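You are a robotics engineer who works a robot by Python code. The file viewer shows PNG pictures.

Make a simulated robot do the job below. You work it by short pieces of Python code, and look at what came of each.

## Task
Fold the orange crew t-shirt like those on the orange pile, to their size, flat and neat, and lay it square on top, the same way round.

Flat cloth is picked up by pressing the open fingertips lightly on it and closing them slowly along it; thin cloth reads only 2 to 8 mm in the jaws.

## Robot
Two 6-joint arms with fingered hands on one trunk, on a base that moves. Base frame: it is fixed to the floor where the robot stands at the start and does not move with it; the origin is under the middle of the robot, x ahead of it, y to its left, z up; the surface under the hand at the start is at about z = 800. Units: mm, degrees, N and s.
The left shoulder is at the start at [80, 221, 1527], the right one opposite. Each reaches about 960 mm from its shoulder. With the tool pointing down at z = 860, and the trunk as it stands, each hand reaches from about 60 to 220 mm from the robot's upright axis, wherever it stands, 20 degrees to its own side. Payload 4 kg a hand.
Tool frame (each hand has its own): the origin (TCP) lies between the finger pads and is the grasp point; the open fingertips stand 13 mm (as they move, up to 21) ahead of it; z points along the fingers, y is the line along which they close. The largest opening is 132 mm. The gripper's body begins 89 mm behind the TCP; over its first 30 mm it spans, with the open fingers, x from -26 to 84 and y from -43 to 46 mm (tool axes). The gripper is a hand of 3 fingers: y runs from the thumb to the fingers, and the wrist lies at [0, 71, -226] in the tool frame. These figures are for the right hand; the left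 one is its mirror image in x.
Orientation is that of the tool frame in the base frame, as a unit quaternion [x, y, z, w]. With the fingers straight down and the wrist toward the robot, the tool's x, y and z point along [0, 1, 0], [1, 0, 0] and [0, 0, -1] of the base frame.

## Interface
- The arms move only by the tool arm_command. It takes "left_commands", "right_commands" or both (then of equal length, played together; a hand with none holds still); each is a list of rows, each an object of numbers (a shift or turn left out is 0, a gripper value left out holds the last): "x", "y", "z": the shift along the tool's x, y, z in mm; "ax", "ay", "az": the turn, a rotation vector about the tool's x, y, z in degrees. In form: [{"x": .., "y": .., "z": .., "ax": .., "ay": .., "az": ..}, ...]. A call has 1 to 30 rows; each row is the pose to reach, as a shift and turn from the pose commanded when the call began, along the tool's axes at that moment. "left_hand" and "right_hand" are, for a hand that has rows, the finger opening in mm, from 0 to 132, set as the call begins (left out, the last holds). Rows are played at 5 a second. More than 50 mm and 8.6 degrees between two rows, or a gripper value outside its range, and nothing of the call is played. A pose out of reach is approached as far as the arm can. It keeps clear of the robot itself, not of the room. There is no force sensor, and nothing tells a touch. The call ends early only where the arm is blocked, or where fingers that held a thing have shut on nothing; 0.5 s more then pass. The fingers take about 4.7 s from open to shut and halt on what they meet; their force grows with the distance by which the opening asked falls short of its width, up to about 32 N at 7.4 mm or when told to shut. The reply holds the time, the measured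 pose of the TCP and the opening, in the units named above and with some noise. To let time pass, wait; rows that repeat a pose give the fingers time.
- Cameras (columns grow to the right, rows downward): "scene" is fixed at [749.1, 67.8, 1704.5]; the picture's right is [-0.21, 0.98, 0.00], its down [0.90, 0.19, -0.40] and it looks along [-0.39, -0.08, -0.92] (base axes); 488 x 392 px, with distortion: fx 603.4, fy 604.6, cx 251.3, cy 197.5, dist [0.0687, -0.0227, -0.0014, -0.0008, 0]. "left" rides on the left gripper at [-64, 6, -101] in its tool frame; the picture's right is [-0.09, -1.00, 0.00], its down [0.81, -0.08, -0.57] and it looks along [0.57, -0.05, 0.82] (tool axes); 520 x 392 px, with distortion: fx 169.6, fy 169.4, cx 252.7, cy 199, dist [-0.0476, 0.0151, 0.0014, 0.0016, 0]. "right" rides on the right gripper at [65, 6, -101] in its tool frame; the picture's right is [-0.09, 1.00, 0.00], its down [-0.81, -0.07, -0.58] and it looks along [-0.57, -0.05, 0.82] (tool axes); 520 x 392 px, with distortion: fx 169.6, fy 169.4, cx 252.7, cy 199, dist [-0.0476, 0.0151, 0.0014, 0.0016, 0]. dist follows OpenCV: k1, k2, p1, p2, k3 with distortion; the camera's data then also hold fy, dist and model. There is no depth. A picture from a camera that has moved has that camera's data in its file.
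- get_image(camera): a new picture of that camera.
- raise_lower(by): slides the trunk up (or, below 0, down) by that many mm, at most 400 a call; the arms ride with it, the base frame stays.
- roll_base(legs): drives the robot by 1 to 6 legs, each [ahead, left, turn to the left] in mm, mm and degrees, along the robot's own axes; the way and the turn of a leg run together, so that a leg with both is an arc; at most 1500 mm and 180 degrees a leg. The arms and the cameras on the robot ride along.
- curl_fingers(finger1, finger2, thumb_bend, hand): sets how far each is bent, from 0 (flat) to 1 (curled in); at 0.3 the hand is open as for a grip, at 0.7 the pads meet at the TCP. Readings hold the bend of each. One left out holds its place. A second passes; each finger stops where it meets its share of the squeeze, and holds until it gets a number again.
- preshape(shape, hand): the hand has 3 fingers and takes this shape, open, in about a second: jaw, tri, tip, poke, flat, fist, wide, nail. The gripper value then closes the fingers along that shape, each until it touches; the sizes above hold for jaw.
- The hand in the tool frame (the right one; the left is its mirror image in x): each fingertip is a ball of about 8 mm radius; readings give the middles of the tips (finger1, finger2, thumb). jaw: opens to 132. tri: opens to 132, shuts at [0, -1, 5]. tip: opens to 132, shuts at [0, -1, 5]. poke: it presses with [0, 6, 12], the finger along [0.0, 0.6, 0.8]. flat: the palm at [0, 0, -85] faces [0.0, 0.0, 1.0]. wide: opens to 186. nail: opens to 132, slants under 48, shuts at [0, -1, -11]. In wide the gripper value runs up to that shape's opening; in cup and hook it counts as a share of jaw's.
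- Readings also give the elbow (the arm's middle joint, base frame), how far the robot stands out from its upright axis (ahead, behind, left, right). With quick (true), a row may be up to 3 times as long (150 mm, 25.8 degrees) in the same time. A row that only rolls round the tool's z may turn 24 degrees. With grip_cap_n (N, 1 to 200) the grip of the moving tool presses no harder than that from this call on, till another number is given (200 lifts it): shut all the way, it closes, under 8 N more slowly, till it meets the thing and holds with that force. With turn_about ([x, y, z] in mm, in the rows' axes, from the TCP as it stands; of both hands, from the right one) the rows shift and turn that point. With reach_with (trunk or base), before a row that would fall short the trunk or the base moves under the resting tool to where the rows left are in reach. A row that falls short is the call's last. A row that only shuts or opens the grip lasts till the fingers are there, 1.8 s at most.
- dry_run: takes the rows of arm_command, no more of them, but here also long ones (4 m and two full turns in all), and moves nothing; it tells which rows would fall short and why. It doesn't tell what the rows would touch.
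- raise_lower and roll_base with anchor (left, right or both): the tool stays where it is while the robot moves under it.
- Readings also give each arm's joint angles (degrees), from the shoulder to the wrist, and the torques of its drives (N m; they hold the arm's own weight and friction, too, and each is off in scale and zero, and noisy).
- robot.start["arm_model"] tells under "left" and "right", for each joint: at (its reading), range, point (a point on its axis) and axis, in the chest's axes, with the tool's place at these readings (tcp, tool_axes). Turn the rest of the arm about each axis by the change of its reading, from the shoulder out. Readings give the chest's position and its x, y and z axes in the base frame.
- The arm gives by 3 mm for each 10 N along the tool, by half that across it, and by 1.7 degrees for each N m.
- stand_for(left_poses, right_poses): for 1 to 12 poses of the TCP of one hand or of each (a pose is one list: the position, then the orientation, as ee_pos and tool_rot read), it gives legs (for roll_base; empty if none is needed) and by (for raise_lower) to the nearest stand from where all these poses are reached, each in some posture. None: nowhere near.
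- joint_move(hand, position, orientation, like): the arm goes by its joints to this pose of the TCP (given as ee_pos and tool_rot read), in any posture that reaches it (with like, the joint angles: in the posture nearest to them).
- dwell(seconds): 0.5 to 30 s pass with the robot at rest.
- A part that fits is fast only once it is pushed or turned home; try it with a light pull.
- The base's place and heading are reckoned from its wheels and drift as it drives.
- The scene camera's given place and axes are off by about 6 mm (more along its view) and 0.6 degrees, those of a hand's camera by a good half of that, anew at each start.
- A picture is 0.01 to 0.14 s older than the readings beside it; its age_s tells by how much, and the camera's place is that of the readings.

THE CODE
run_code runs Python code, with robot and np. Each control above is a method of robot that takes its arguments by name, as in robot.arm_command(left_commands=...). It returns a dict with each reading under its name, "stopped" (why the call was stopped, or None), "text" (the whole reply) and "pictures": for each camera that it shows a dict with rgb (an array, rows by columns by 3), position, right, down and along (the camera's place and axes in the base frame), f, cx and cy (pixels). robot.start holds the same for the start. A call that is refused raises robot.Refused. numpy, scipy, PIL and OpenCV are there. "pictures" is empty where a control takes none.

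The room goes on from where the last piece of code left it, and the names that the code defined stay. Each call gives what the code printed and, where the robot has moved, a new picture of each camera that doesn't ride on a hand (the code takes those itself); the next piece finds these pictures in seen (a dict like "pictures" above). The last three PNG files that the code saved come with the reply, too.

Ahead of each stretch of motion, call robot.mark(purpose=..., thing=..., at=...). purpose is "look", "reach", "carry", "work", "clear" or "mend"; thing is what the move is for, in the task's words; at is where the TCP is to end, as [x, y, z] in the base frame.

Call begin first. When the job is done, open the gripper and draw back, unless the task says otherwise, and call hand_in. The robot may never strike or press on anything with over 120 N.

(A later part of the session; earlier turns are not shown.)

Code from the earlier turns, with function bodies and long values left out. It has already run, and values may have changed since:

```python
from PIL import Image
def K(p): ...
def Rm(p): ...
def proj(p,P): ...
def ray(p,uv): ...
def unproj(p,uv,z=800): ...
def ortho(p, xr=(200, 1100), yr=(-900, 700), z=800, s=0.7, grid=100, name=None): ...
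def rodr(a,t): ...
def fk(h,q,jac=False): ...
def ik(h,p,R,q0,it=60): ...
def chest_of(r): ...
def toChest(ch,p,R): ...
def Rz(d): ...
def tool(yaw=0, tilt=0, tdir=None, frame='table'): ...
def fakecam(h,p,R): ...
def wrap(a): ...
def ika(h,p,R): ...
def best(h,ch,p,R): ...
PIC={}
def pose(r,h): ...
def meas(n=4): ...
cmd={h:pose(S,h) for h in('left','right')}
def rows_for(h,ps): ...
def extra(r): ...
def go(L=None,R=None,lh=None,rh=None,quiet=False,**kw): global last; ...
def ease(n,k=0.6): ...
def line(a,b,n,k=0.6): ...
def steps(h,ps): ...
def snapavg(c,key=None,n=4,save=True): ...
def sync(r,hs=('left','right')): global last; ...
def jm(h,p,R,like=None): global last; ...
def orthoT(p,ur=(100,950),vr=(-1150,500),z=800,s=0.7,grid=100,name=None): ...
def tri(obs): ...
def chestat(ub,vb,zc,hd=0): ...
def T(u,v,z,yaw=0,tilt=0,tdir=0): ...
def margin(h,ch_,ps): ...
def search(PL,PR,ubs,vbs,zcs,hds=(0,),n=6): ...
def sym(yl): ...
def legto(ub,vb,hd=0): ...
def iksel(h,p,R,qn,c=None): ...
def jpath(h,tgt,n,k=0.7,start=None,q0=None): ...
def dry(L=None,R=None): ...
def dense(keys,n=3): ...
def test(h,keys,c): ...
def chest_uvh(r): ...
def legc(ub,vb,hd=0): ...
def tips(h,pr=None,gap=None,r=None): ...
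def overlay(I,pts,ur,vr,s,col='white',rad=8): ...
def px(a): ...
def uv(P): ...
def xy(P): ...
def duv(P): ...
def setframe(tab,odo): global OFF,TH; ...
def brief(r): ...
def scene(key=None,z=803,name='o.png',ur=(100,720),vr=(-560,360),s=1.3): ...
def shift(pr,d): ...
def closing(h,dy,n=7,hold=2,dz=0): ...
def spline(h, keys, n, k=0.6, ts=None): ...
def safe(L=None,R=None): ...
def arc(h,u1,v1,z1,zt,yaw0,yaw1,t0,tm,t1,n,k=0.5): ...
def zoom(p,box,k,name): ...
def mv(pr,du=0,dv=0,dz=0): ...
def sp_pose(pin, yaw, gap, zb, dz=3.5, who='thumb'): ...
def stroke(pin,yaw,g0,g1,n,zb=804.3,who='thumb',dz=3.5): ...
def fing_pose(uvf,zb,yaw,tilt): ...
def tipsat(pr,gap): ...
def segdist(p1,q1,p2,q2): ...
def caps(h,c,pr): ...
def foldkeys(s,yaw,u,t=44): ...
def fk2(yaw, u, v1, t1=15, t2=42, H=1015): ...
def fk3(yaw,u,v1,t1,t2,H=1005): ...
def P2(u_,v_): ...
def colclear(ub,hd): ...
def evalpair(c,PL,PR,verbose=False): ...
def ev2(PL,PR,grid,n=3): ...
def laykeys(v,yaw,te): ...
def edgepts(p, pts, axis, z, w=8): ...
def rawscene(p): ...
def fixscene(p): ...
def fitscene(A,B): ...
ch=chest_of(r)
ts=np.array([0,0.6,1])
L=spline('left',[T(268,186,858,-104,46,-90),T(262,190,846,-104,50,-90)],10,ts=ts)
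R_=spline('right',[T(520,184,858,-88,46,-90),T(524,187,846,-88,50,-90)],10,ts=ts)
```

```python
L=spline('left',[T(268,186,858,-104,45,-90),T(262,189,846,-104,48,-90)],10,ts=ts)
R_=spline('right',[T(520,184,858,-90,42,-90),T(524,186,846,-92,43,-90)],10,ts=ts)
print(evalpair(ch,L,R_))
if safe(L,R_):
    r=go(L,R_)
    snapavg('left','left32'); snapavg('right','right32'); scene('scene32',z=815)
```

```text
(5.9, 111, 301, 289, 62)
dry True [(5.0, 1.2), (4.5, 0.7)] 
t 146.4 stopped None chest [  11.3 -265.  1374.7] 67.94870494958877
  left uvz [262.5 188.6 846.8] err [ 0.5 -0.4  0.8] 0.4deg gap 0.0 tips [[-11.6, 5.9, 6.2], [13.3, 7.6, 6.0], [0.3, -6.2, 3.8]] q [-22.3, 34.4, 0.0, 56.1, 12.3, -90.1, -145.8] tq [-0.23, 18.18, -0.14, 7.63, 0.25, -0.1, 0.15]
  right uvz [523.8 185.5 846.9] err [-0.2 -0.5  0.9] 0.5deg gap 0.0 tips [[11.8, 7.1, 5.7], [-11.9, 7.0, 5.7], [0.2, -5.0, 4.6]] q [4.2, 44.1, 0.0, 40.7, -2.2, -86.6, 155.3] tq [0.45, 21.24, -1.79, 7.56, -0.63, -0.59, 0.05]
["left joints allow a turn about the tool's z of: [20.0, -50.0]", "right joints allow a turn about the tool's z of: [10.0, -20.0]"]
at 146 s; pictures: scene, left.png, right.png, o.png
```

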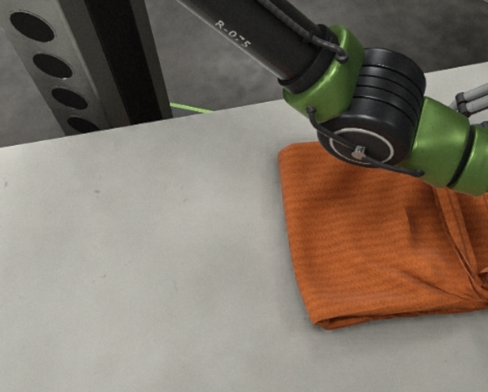

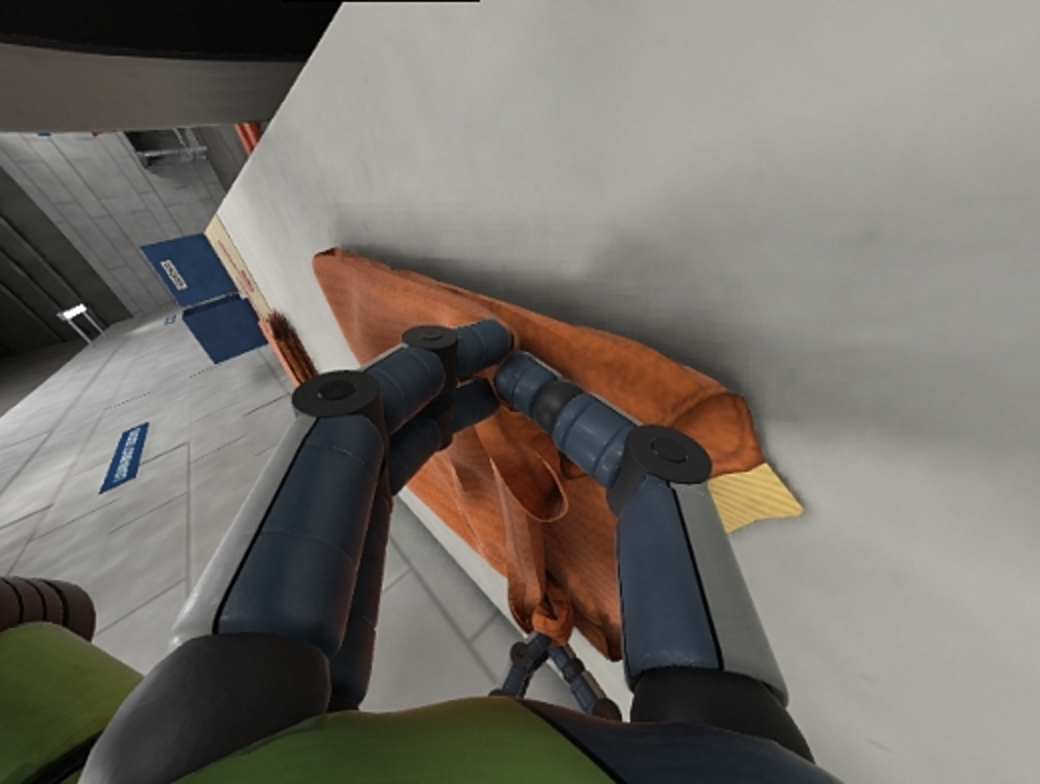

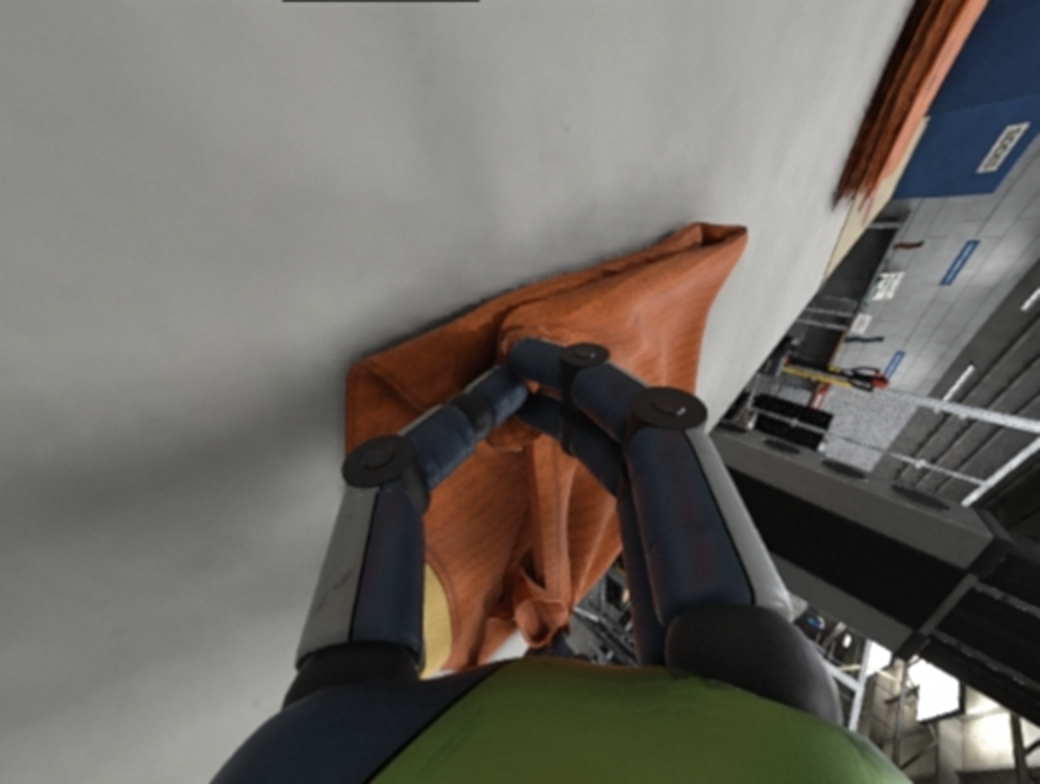

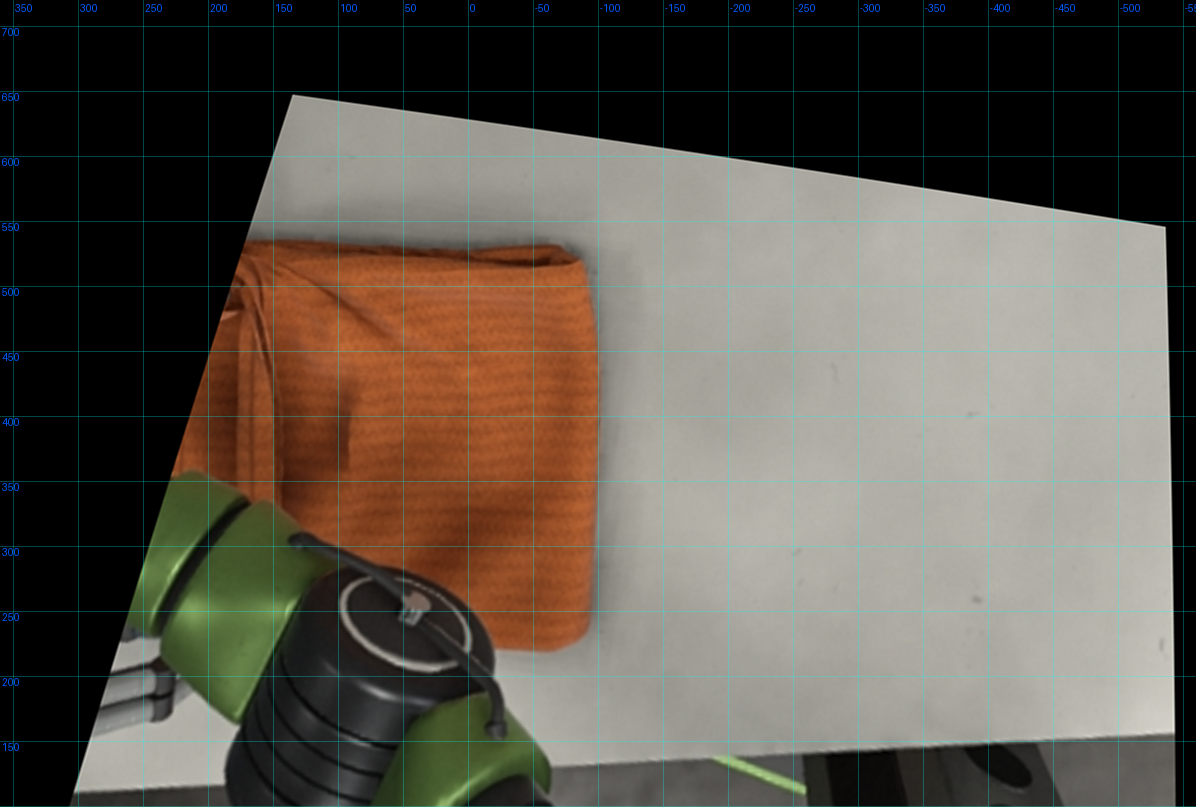

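```python
robot.mark(purpose='clear',thing='orange crew t-shirt, hem',at=xy([500,215,925]).tolist())
r=robot.curl_fingers(finger1=0.52,finger2=0.52,hand='left'); r=robot.curl_fingers(finger1=0.52,finger2=0.52,hand='right'); last=r
ts=np.array([0,0.3,0.6,1])
L=spline('left',[T(270,218,850,-104,36,-90),T(280,250,862,-106,20,-90),T(290,215,945,-112,2,-90)],16,ts=ts,k=0.4)
R_=spline('right',[T(516,214,850,-92,31,-90),T(506,246,862,-92,16,-90),T(500,215,945,-90,0,-90)],16,ts=ts,k=0.4)
print(evalpair(ch,L,R_))
if safe(L,R_):
    r=go(L,R_)
    snapavg('left','left33'); snapavg('right','right33'); scene('scene33',z=815)
```

```text
(8.4, 99, 237, 290, 64)
dry True [(16.6, 4.0), (16.2, 3.7)] 
t 153.4 stopped None chest [  11.2 -266.1 1374.7] 67.94870494958877
  left uvz [290.5 214.5 945.8] err [ 0.5 -0.5  0.8] 0.5deg gap 17.1 tips [[-12.1, 38.0, 4.6], [12.6, 36.9, 4.3], [0.3, 9.8, -2.7]] q [-36.0, 23.4, 0.0, 95.0, -20.9, -85.5, -148.0] tq [-0.27, 16.04, 0.32, 7.04, -0.17, 0.35, 0.1]
  right uvz [500.1 213.3 945.8] err [ 0.1 -1.7  0.8] 0.2deg gap 14.8 tips [[12.5, 36.8, 4.9], [-11.8, 37.7, 4.9], [-0.3, 10.4, -4.0]] q [9.3, 21.4, 0.0, 97.8, 19.5, -83.7, 152.9] tq [0.22, 16.41, -1.76, 7.48, -0.29, -0.07, 0.07]
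["left joints allow a turn about the tool's z of: [20.0, -60.0]", "right joints allow a turn about the tool's z of: [20.0, -60.0]"]
at 153 s; pictures: scene, left.png, right.png, o.png
```

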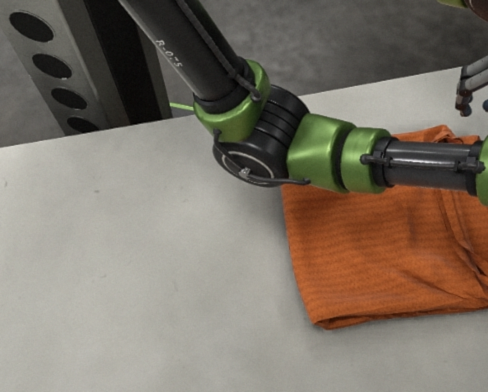

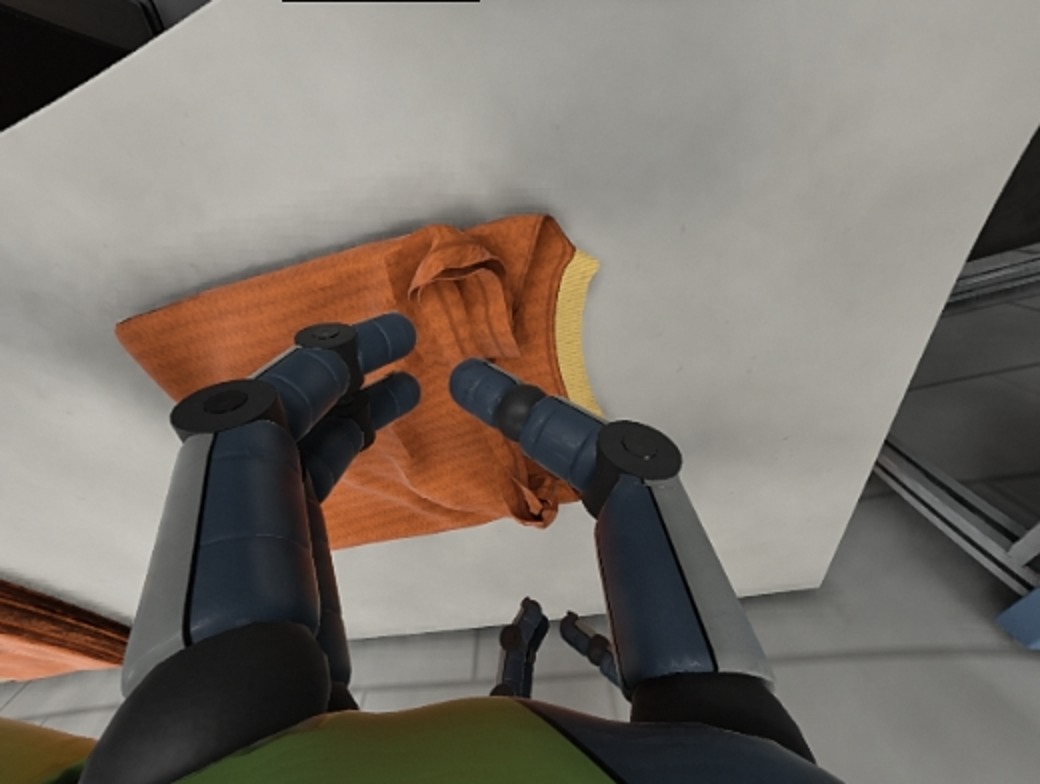

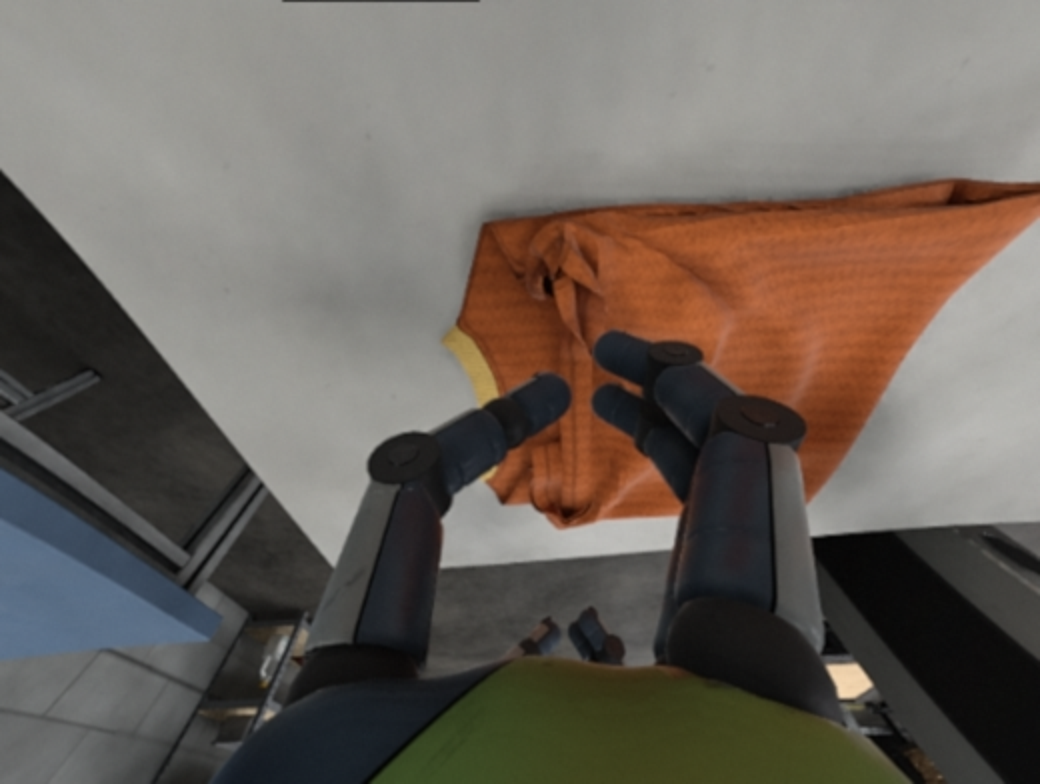

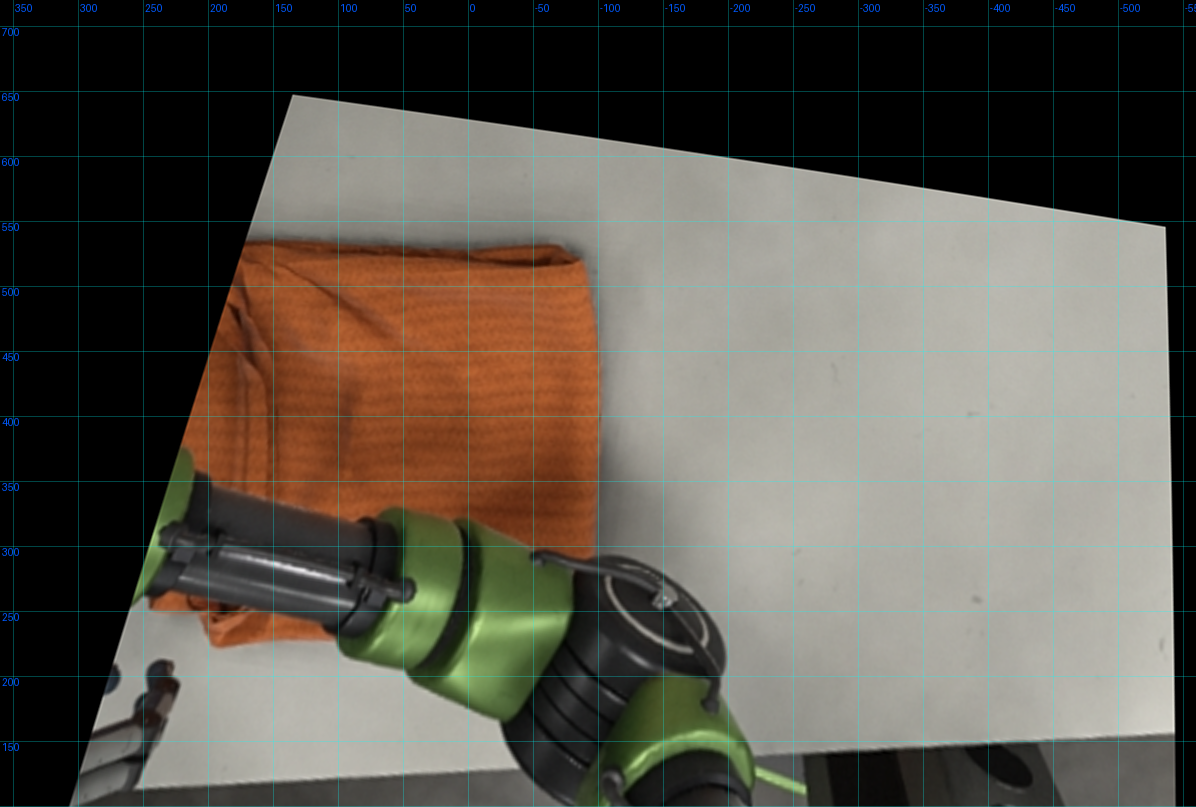

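```python
zoom(PIC['left33'],(175,90,315,275),6,'z1.png')
zoom(PIC['right33'],(210,90,350,275),6,'z2.png')
a=orthoT(PIC['left33'],ur=(180,580),vr=(-130,300),z=822,s=1.6,grid=50); b=orthoT(PIC['right33'],ur=(180,580),vr=(-130,300),z=822,s=1.6,grid=50)
Image.fromarray(np.hstack([np.array(a),np.array(b)])).save('o.png')
print(uv(PIC['left33']['position']),uv(PIC['right33']['position']))
```

```text
[ 228.   237.2 1045.6] [ 563.6  207.9 1046.1]
at 153 s; pictures: z1.png, z2.png, o.png
```

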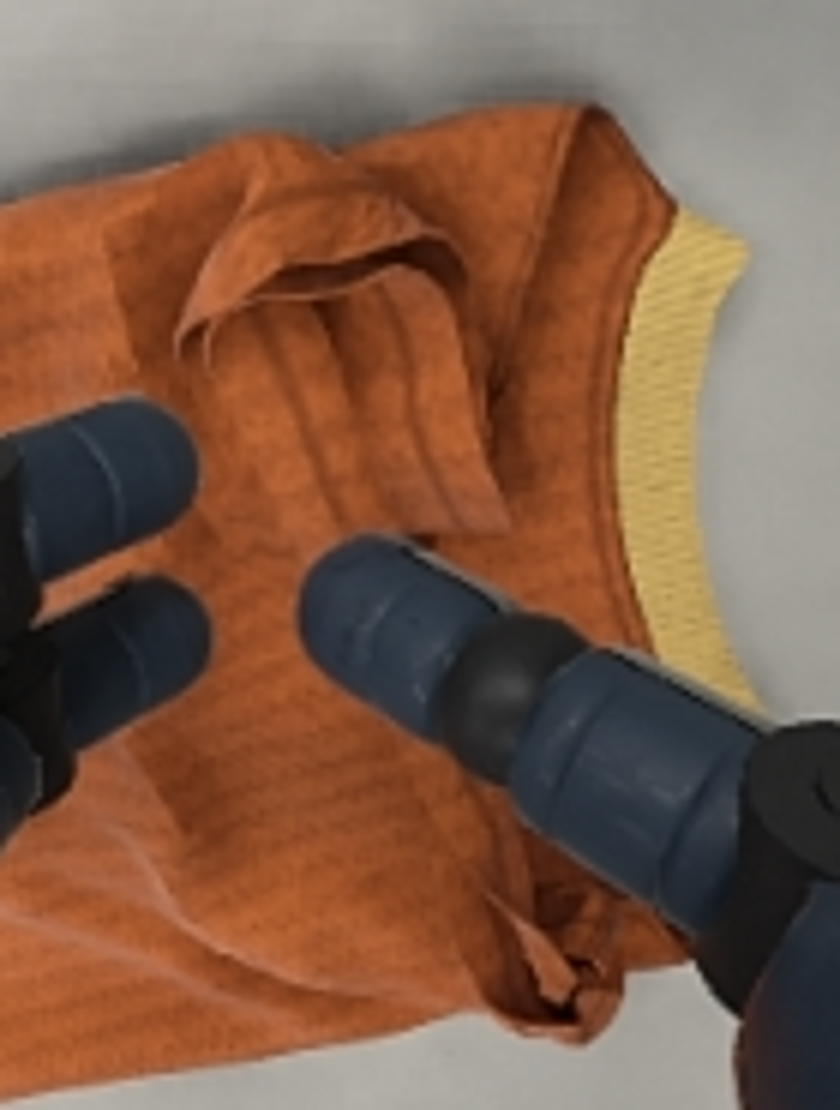

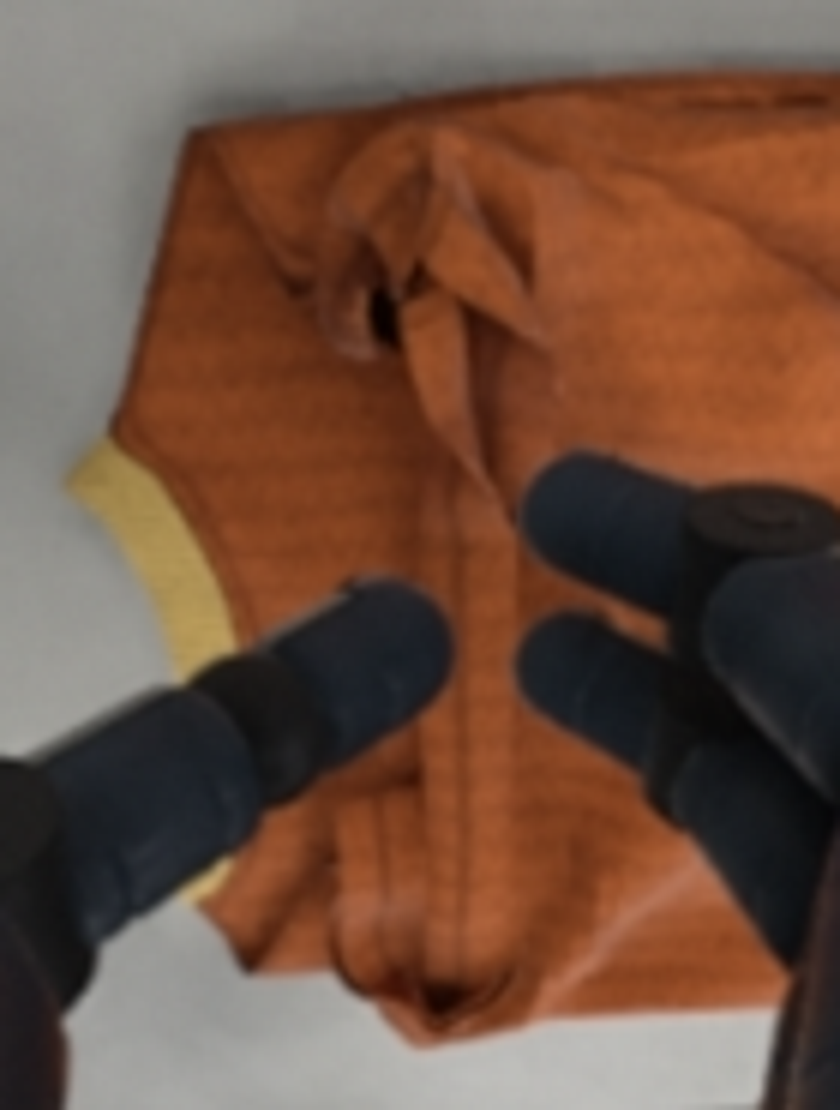

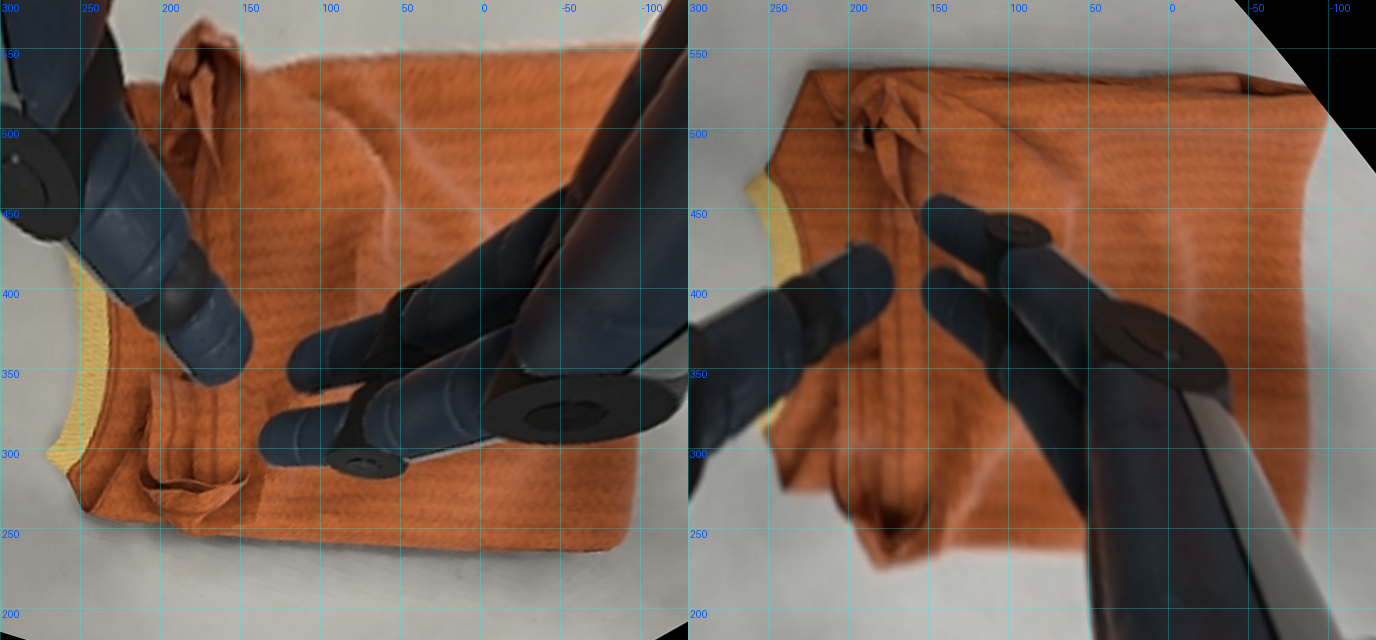

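```python
ts=np.array([0,0.27,0.4,0.55,0.82,1])
def sweep(u0,u1,yaw): return [T(u0,122,875,yaw),T(u0,124,841,yaw),T(u0+(u1-u0)*0.3,160,832,yaw),T(u1,232,831,yaw),T(u1,235,905,yaw)]
L=spline('left',sweep(268,282,-105),28,ts=ts,k=0.15); R_=spline('right',sweep(514,504,-88),28,ts=ts,k=0.15)
print(evalpair(ch,L,R_))
if safe(L,R_):
    robot.mark(purpose='mend',thing='orange crew t-shirt, smooth the hem',at=R_[-1][0].tolist())
    r=go(L,R_,lh=16,rh=16)
    snapavg('left','left34'); snapavg('right','right34',save=False)
    zoom(PIC['right34'],(200,60,420,300),4,'z2.png')
    a=orthoT(PIC['left34'],ur=(180,580),vr=(-130,300),z=822,s=1.6,grid=50); b=orthoT(PIC['right34'],ur=(180,580),vr=(-130,300),z=822,s=1.6,grid=50)
    Image.fromarray(np.hstack([np.array(a),np.array(b)])).save('o.png')
```

```text
(20.8, 96, 162, 299, 80)
dry True [(19.8, 1.0), (19.5, 0.3)] 
t 159.6 stopped None chest [  11.  -266.1 1374.7] 67.94870494958877
  left uvz [282.5 234.1 906. ] err [ 0.5 -0.9  1. ] 0.4deg gap 16.7 tips [[-12.2, 16.1, 5.0], [12.4, 15.6, 4.9], [0.0, -17.1, 4.5]] q [-35.2, 22.1, 0.0, 89.6, -25.9, -80.5, -140.6] tq [-1.1, 15.68, 0.16, 8.09, -0.36, 0.39, 0.06]
  right uvz [503.4 233.2 906.1] err [-0.6 -1.8  1.1] 0.3deg gap 15.6 tips [[11.8, 15.4, 4.8], [-12.1, 15.9, 5.1], [-0.4, -16.9, 4.0]] q [8.6, 22.3, 0.0, 89.5, 20.7, -77.1, 148.9] tq [0.13, 16.9, -1.76, 7.66, -0.29, -0.11, 0.1]
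["left joints allow a turn about the tool's z of: [30.0, -70.0]", "right joints allow a turn about the tool's z of: [20.0, -80.0]"]
at 160 s; pictures: scene, left.png, z2.png, o.png
```

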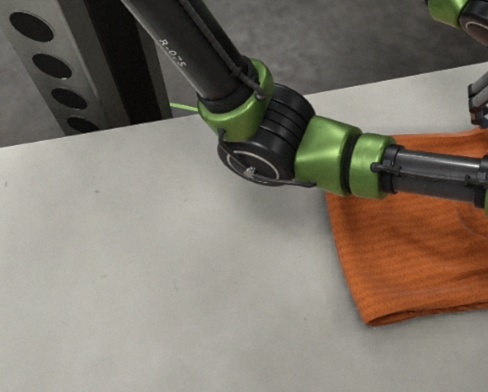

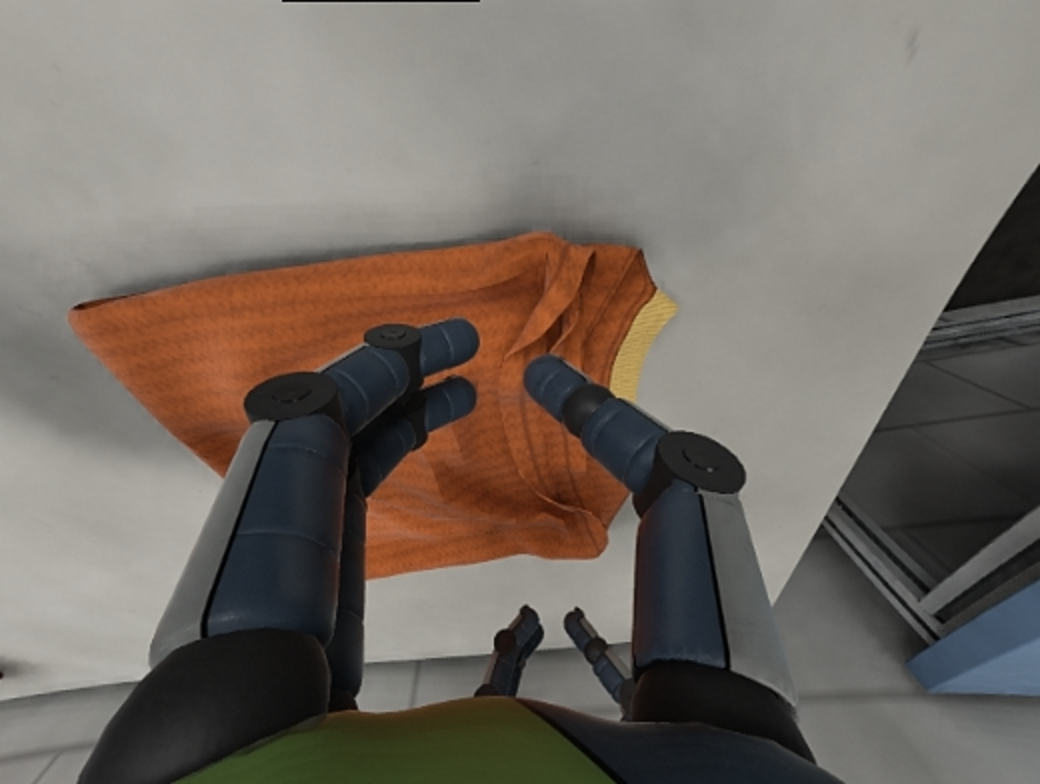

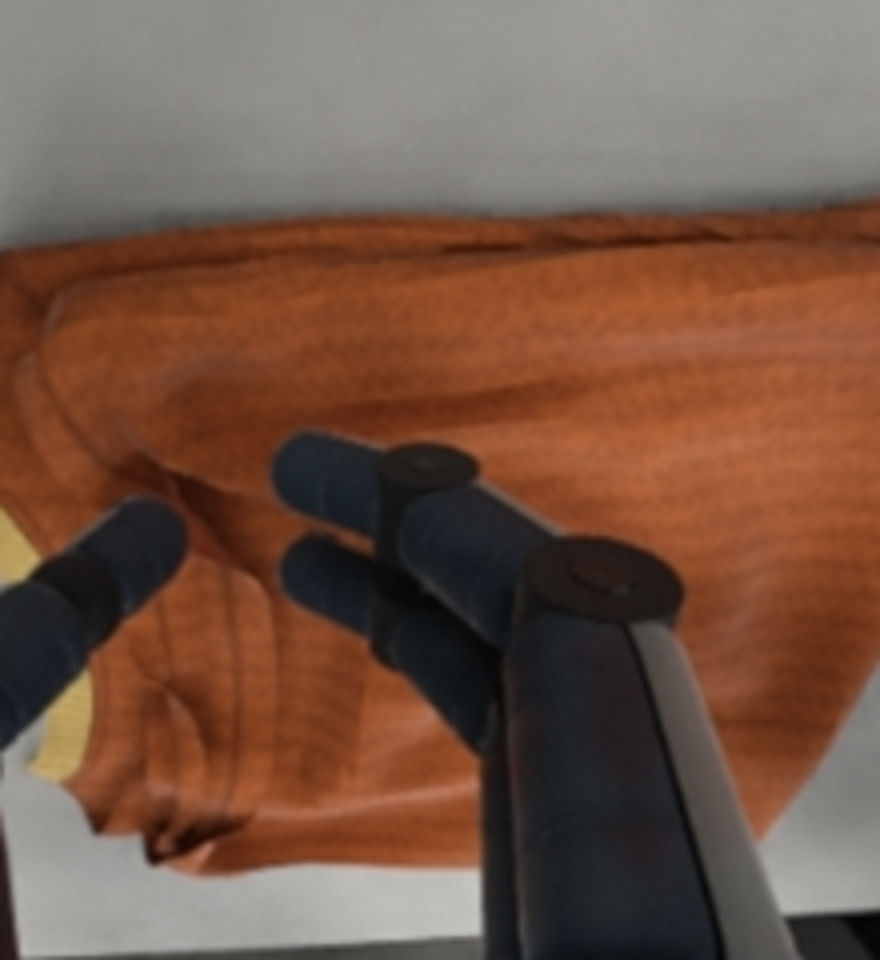

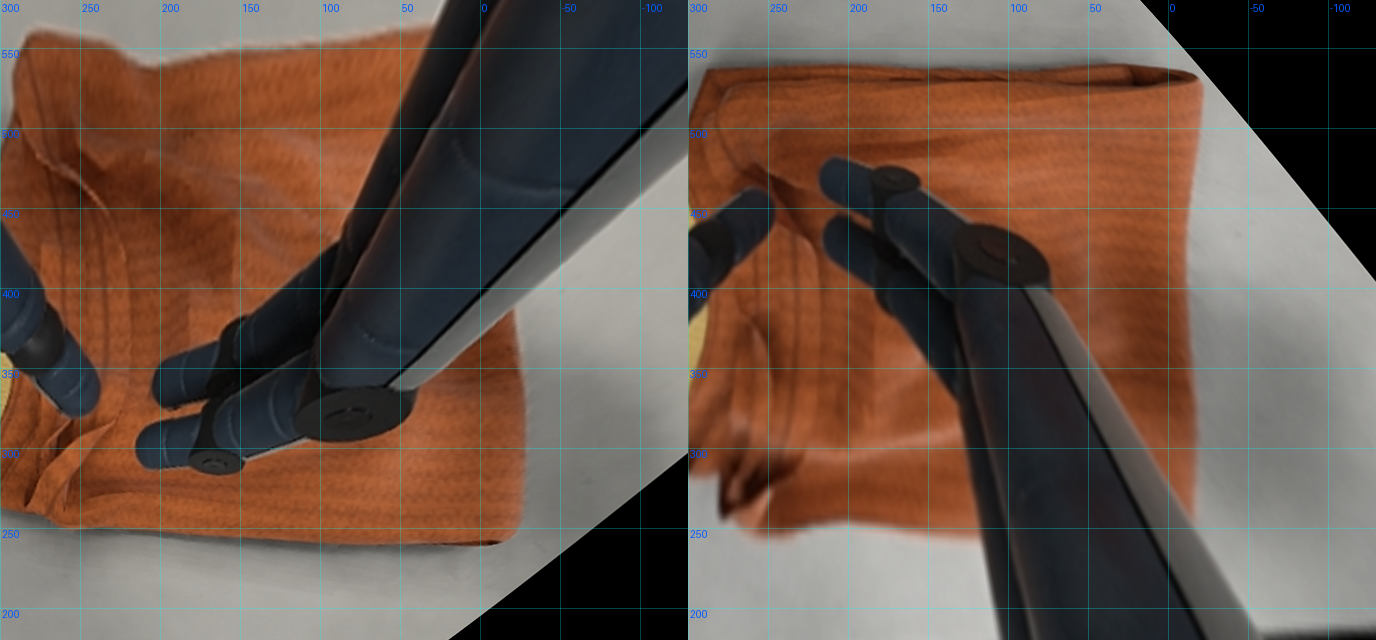

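```python
a=orthoT(PIC['left34'],ur=(200,580),vr=(-60,370),z=820,s=1.6,grid=50); b=orthoT(PIC['right34'],ur=(200,580),vr=(-60,370),z=820,s=1.6,grid=50)
Image.fromarray(np.hstack([np.array(a),np.array(b)])).save('o.png')
zoom(PIC['left34'],(215,105,345,290),6,'z1.png')
print('collar tip',uv(unproj(PIC['left34'],px([[679,308]]),804)))
def both(a,b): return tri([(PIC['left34'],np.array(a,float)),(PIC['right34'],np.array(b,float))])
print('near cup',both((297,126),(238,273)),both((272,117),(249,277)),'lip edge',both((252,200),(268.5,228)))
```

```text
collar tip [[310.4 340.1 804. ]]
near cup (array([264.2, 281. , 821.4]), [np.float64(3.8), np.float64(3.8)]) (array([251.4, 258.5, 822.2]), [np.float64(1.7), np.float64(1.7)]) lip edge (array([363.9, 218.4, 801.5]), [np.float64(2.1), np.float64(2.1)])
at 160 s; pictures: o.png, z1.png
```

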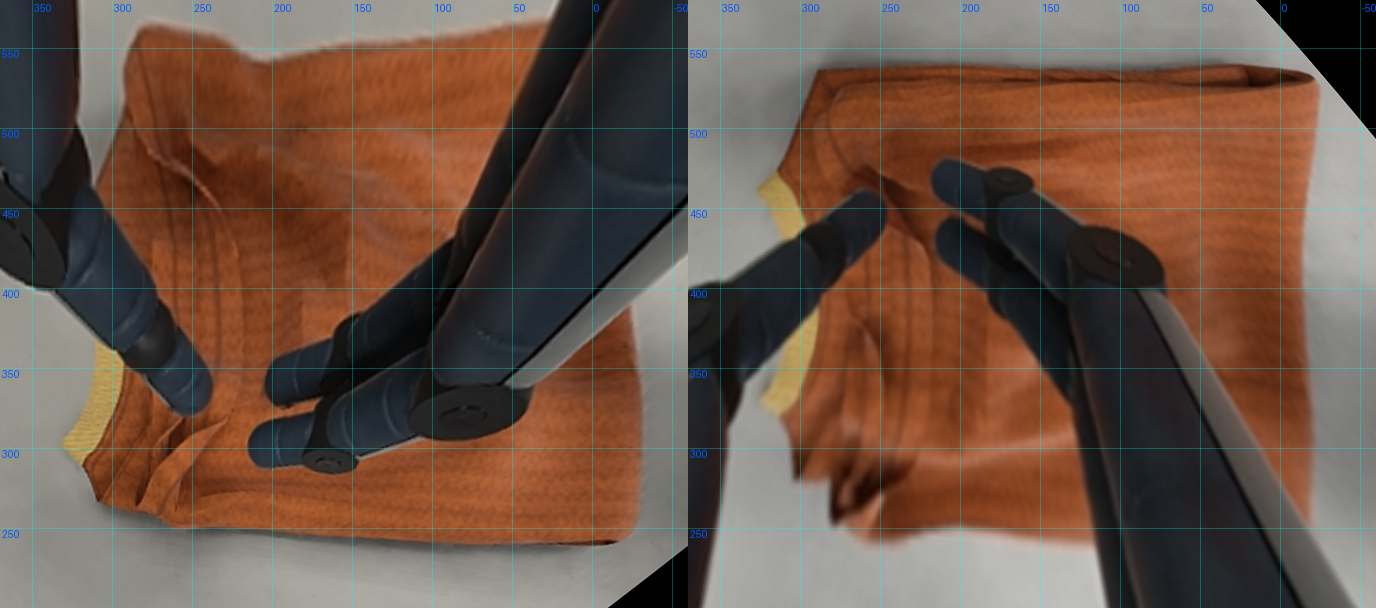

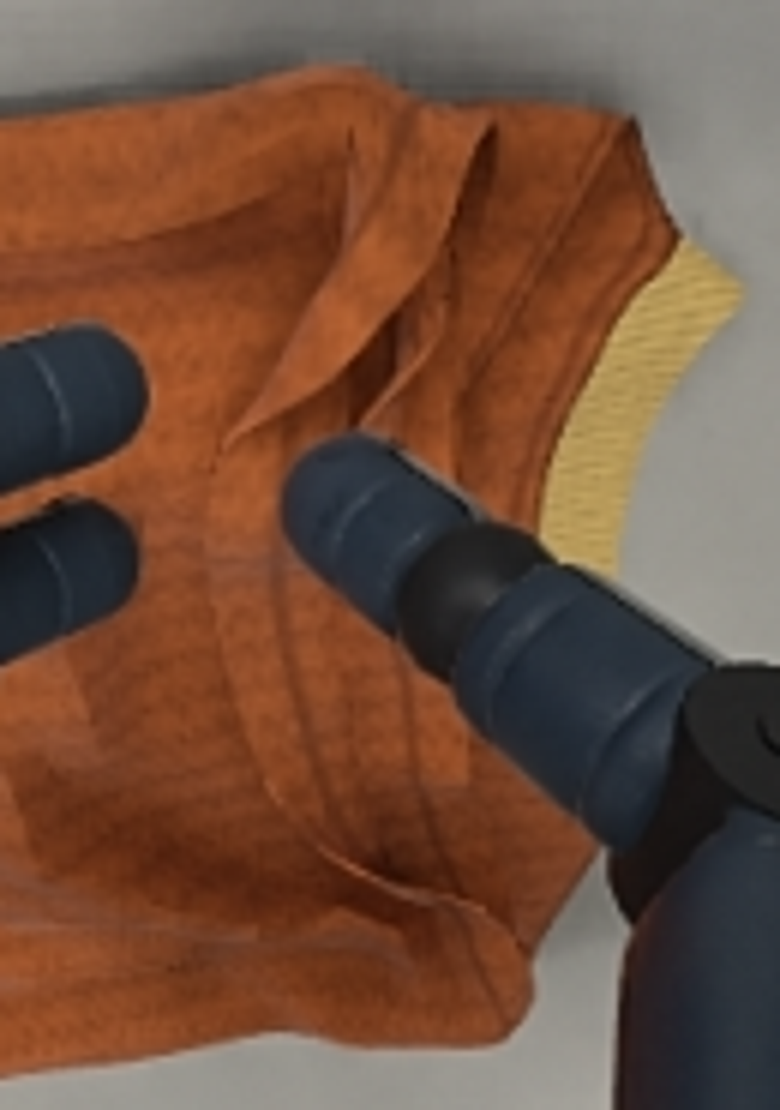

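```python
ch=chest_of(last)
tl=T(276,-12,880,-100,10,90); tr=T(503,-10,880,-82,10,90)
print(evalpair(ch,[tl,T(276,-12,820,-100,12,90),T(276,0,1005,-104)],[tr,T(503,-10,820,-82,12,90),T(503,0,1005,-82)],True))
L=spline('left',[T(279,110,912,-103,5,90),tl],13,ts=np.array([0,0.5,1])); R_=spline('right',[T(503,110,912,-85,5,90),tr],13,ts=np.array([0,0.5,1]))
if safe(L,R_):
    robot.mark(purpose='reach',thing='folded orange crew t-shirt, fold end',at=xy([503,-10,820]).tolist())
    r=go(L,R_,lh=44,rh=44)
    snapavg('left','left35'); snapavg('right','right35')
    a=orthoT(PIC['left35'],ur=(200,580),vr=(-80,350),z=818,s=1.6,grid=50); b=orthoT(PIC['right35'],ur=(200,580),vr=(-80,350),z=818,s=1.6,grid=50)
    Image.fromarray(np.hstack([np.array(a),np.array(b)])).save('o.png'); print(uv(PIC['left35']['position']),uv(PIC['right35']['position']))
```

```text
[ -69.    9.  101.  -50.  -97. -112.] [ 37.  -9. 120.  44. -87. 120.] 25
[ -69.    7.   92.  -52.  -90. -104.] [ 38. -11. 112.  48. -79. 111.] 10
[ -62.   17.  115.  -40. -110. -132.] [  30.    6.  130.   36. -110.  141.] 69
(4.8, 10, 83, 310, 67)
dry True [(24.7, 1.1), (24.5, 1.2)] 
t 162.6 stopped None chest [  10.6 -268.3 1374.7] 67.94870494958877
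  left uvz [276.  -12.2 880.2] err [ 0.  -0.2  0.2] 0.1deg gap 43.3 tips [[-11.4, 30.4, 5.4], [11.3, 29.9, 4.7], [-0.5, -30.4, 4.6]] q [-69.1, 8.6, 0.0, 101.4, -50.0, -97.3, -112.0] tq [-0.61, 11.19, 0.31, 7.42, -0.53, 0.18, 0.2]
  right uvz [503.1 -11.3 881. ] err [ 0.1 -1.3  1. ] 0.1deg gap 42.6 tips [[11.7, 30.3, 4.3], [-12.5, 30.5, 5.7], [-0.3, -31.0, 4.2]] q [37.5, -8.9, 0.0, 120.9, 44.6, -87.4, 119.9] tq [0.74, 5.79, -1.92, 7.96, 0.05, -0.15, 0.08]
["left joints allow a turn about the tool's z of: [60.0, -30.0]", "right joints allow a turn about the tool's z of: [40.0, -40.0]"]
[211.5 -24.  980.4] [566.8 -25.3 980.4]
at 163 s; pictures: scene, left.png, right.png, o.png
```

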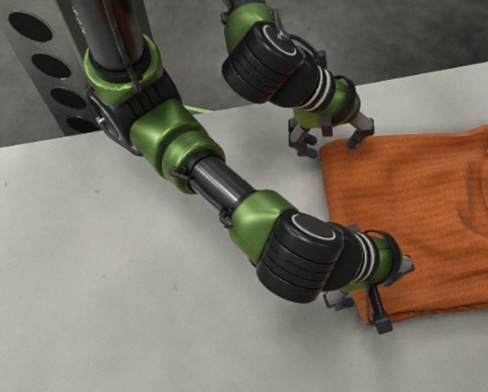

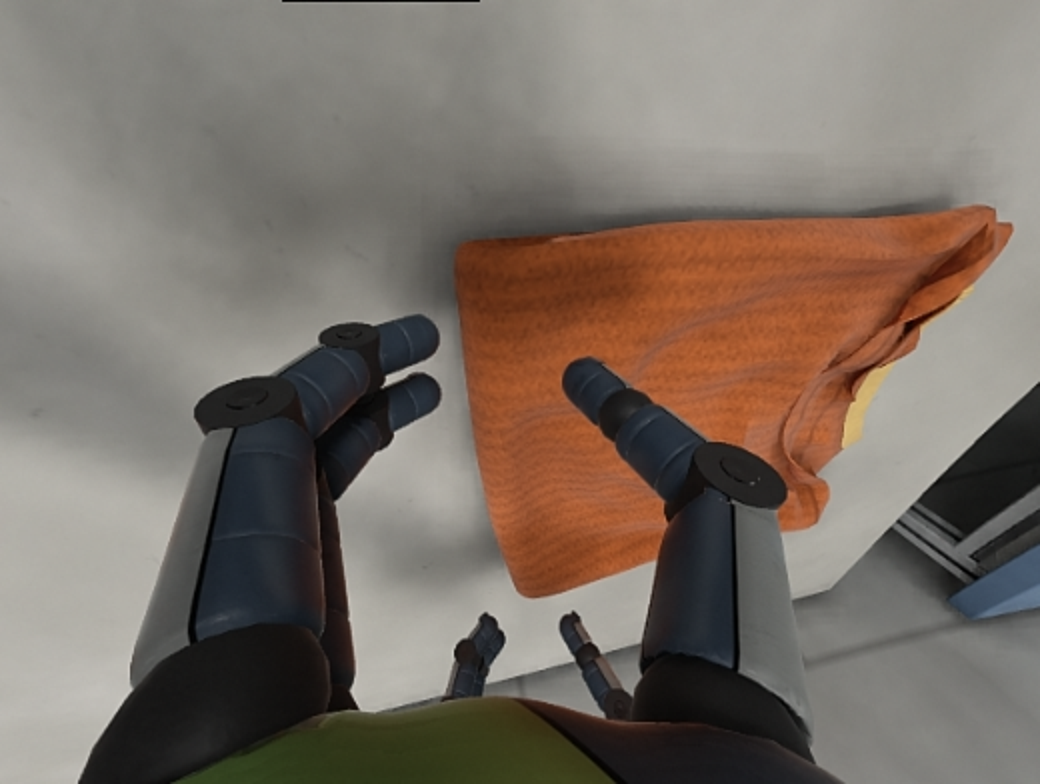

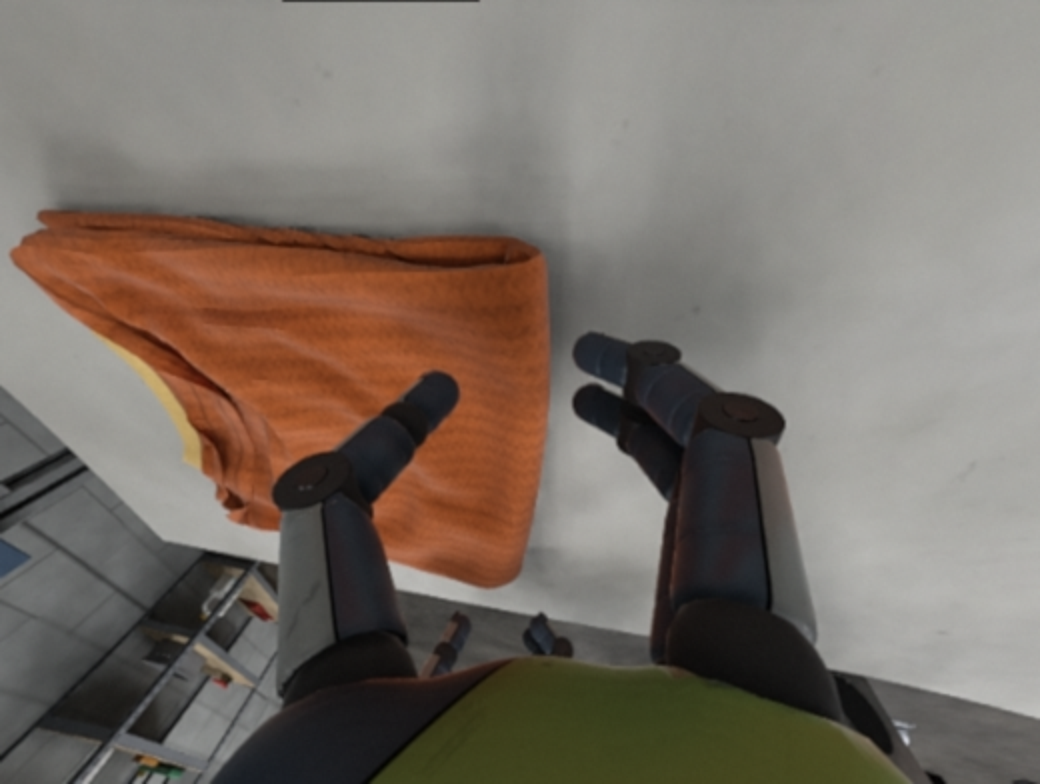

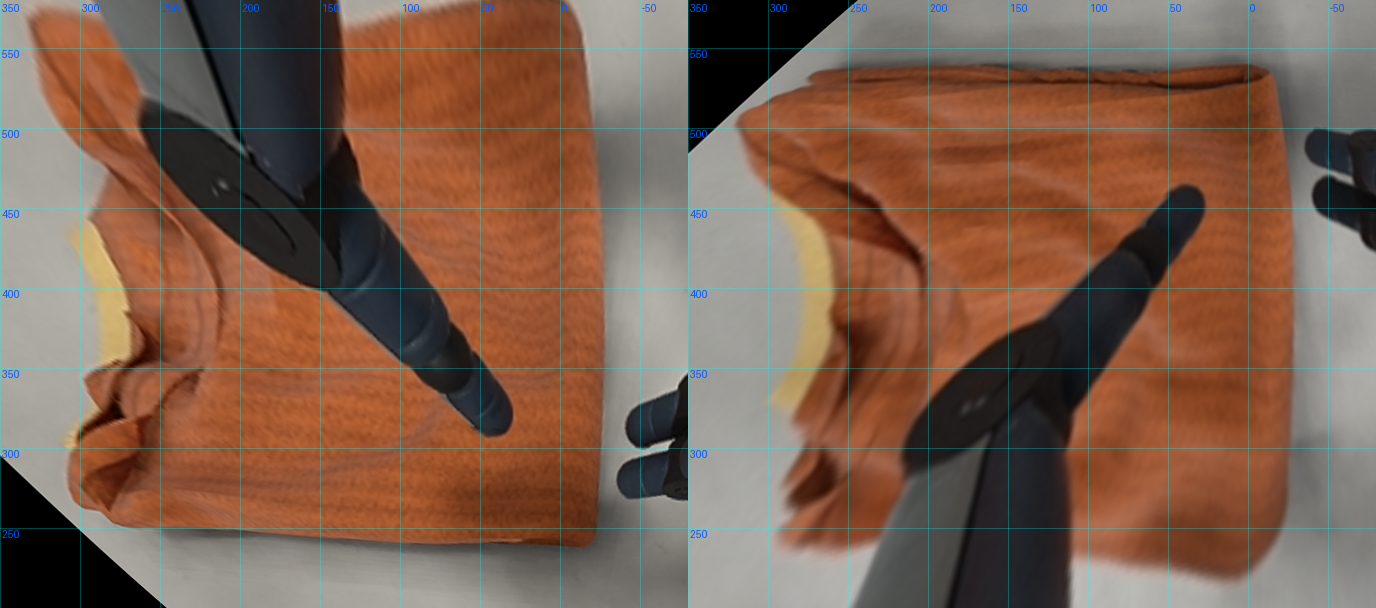

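```python
gl=sp_pose((276,10),-100,30,811,dz=-9); gr=sp_pose((502,16),-84,30,811,dz=-9)
print(uv(gl[0]),uv(gr[0]),tipsat(gl,30),tipsat(gr,30),evalpair(ch,[gl],[gr]))
L=line(cmd['left'],gl,8,0.9); R_=line(cmd['right'],gr,8,0.9)
if safe(L,R_):
    r=go(L,R_,lh=30,rh=30)
    snapavg('left','left36'); snapavg('right','right36')
```

```text
[271.8 -14.  818.3] [504.5  -8.2 818.3] [[279.8 -37.8 808.9]
 [256.1 -33.6 808.9]
 [276.   10.  819. ]] [[518.8 -28.9 808.9]
 [494.9 -31.4 808.9]
 [502.   16.  819. ]] (25.8, 17, 89, 306, 65)
dry True [(11.0, 0.4), (11.0, 0.5)] 
t 165.1 stopped None chest [  10.2 -268.4 1374.7] 67.94870494958877
  left uvz [272.  -14.7 818.8] err [ 0.3 -0.7  0.5] 0.5deg gap 29.6 tips [[-11.5, 23.8, 4.9], [12.3, 23.1, 4.9], [-0.3, -24.2, 4.1]] q [-70.0, 5.6, 0.0, 94.3, -50.8, -90.2, -102.4] tq [-0.26, 9.5, 0.46, 7.34, -0.42, 0.11, 0.05]
  right uvz [504.4  -9.3 819.5] err [-0.2 -1.1  1.2] 0.3deg gap 29.6 tips [[12.4, 21.8, 5.1], [-12.4, 22.1, 5.4], [0.2, -23.9, 4.6]] q [38.1, -10.4, 0.0, 111.5, 46.5, -79.1, 113.7] tq [-0.36, 6.04, -1.79, 7.11, 0.06, -0.14, 0.04]
["left joints allow a turn about the tool's z of: [60.0, -40.0]", "right joints allow a turn about the tool's z of: [50.0, -50.0]"]
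at 165 s; pictures: scene, left.png, right.png
```

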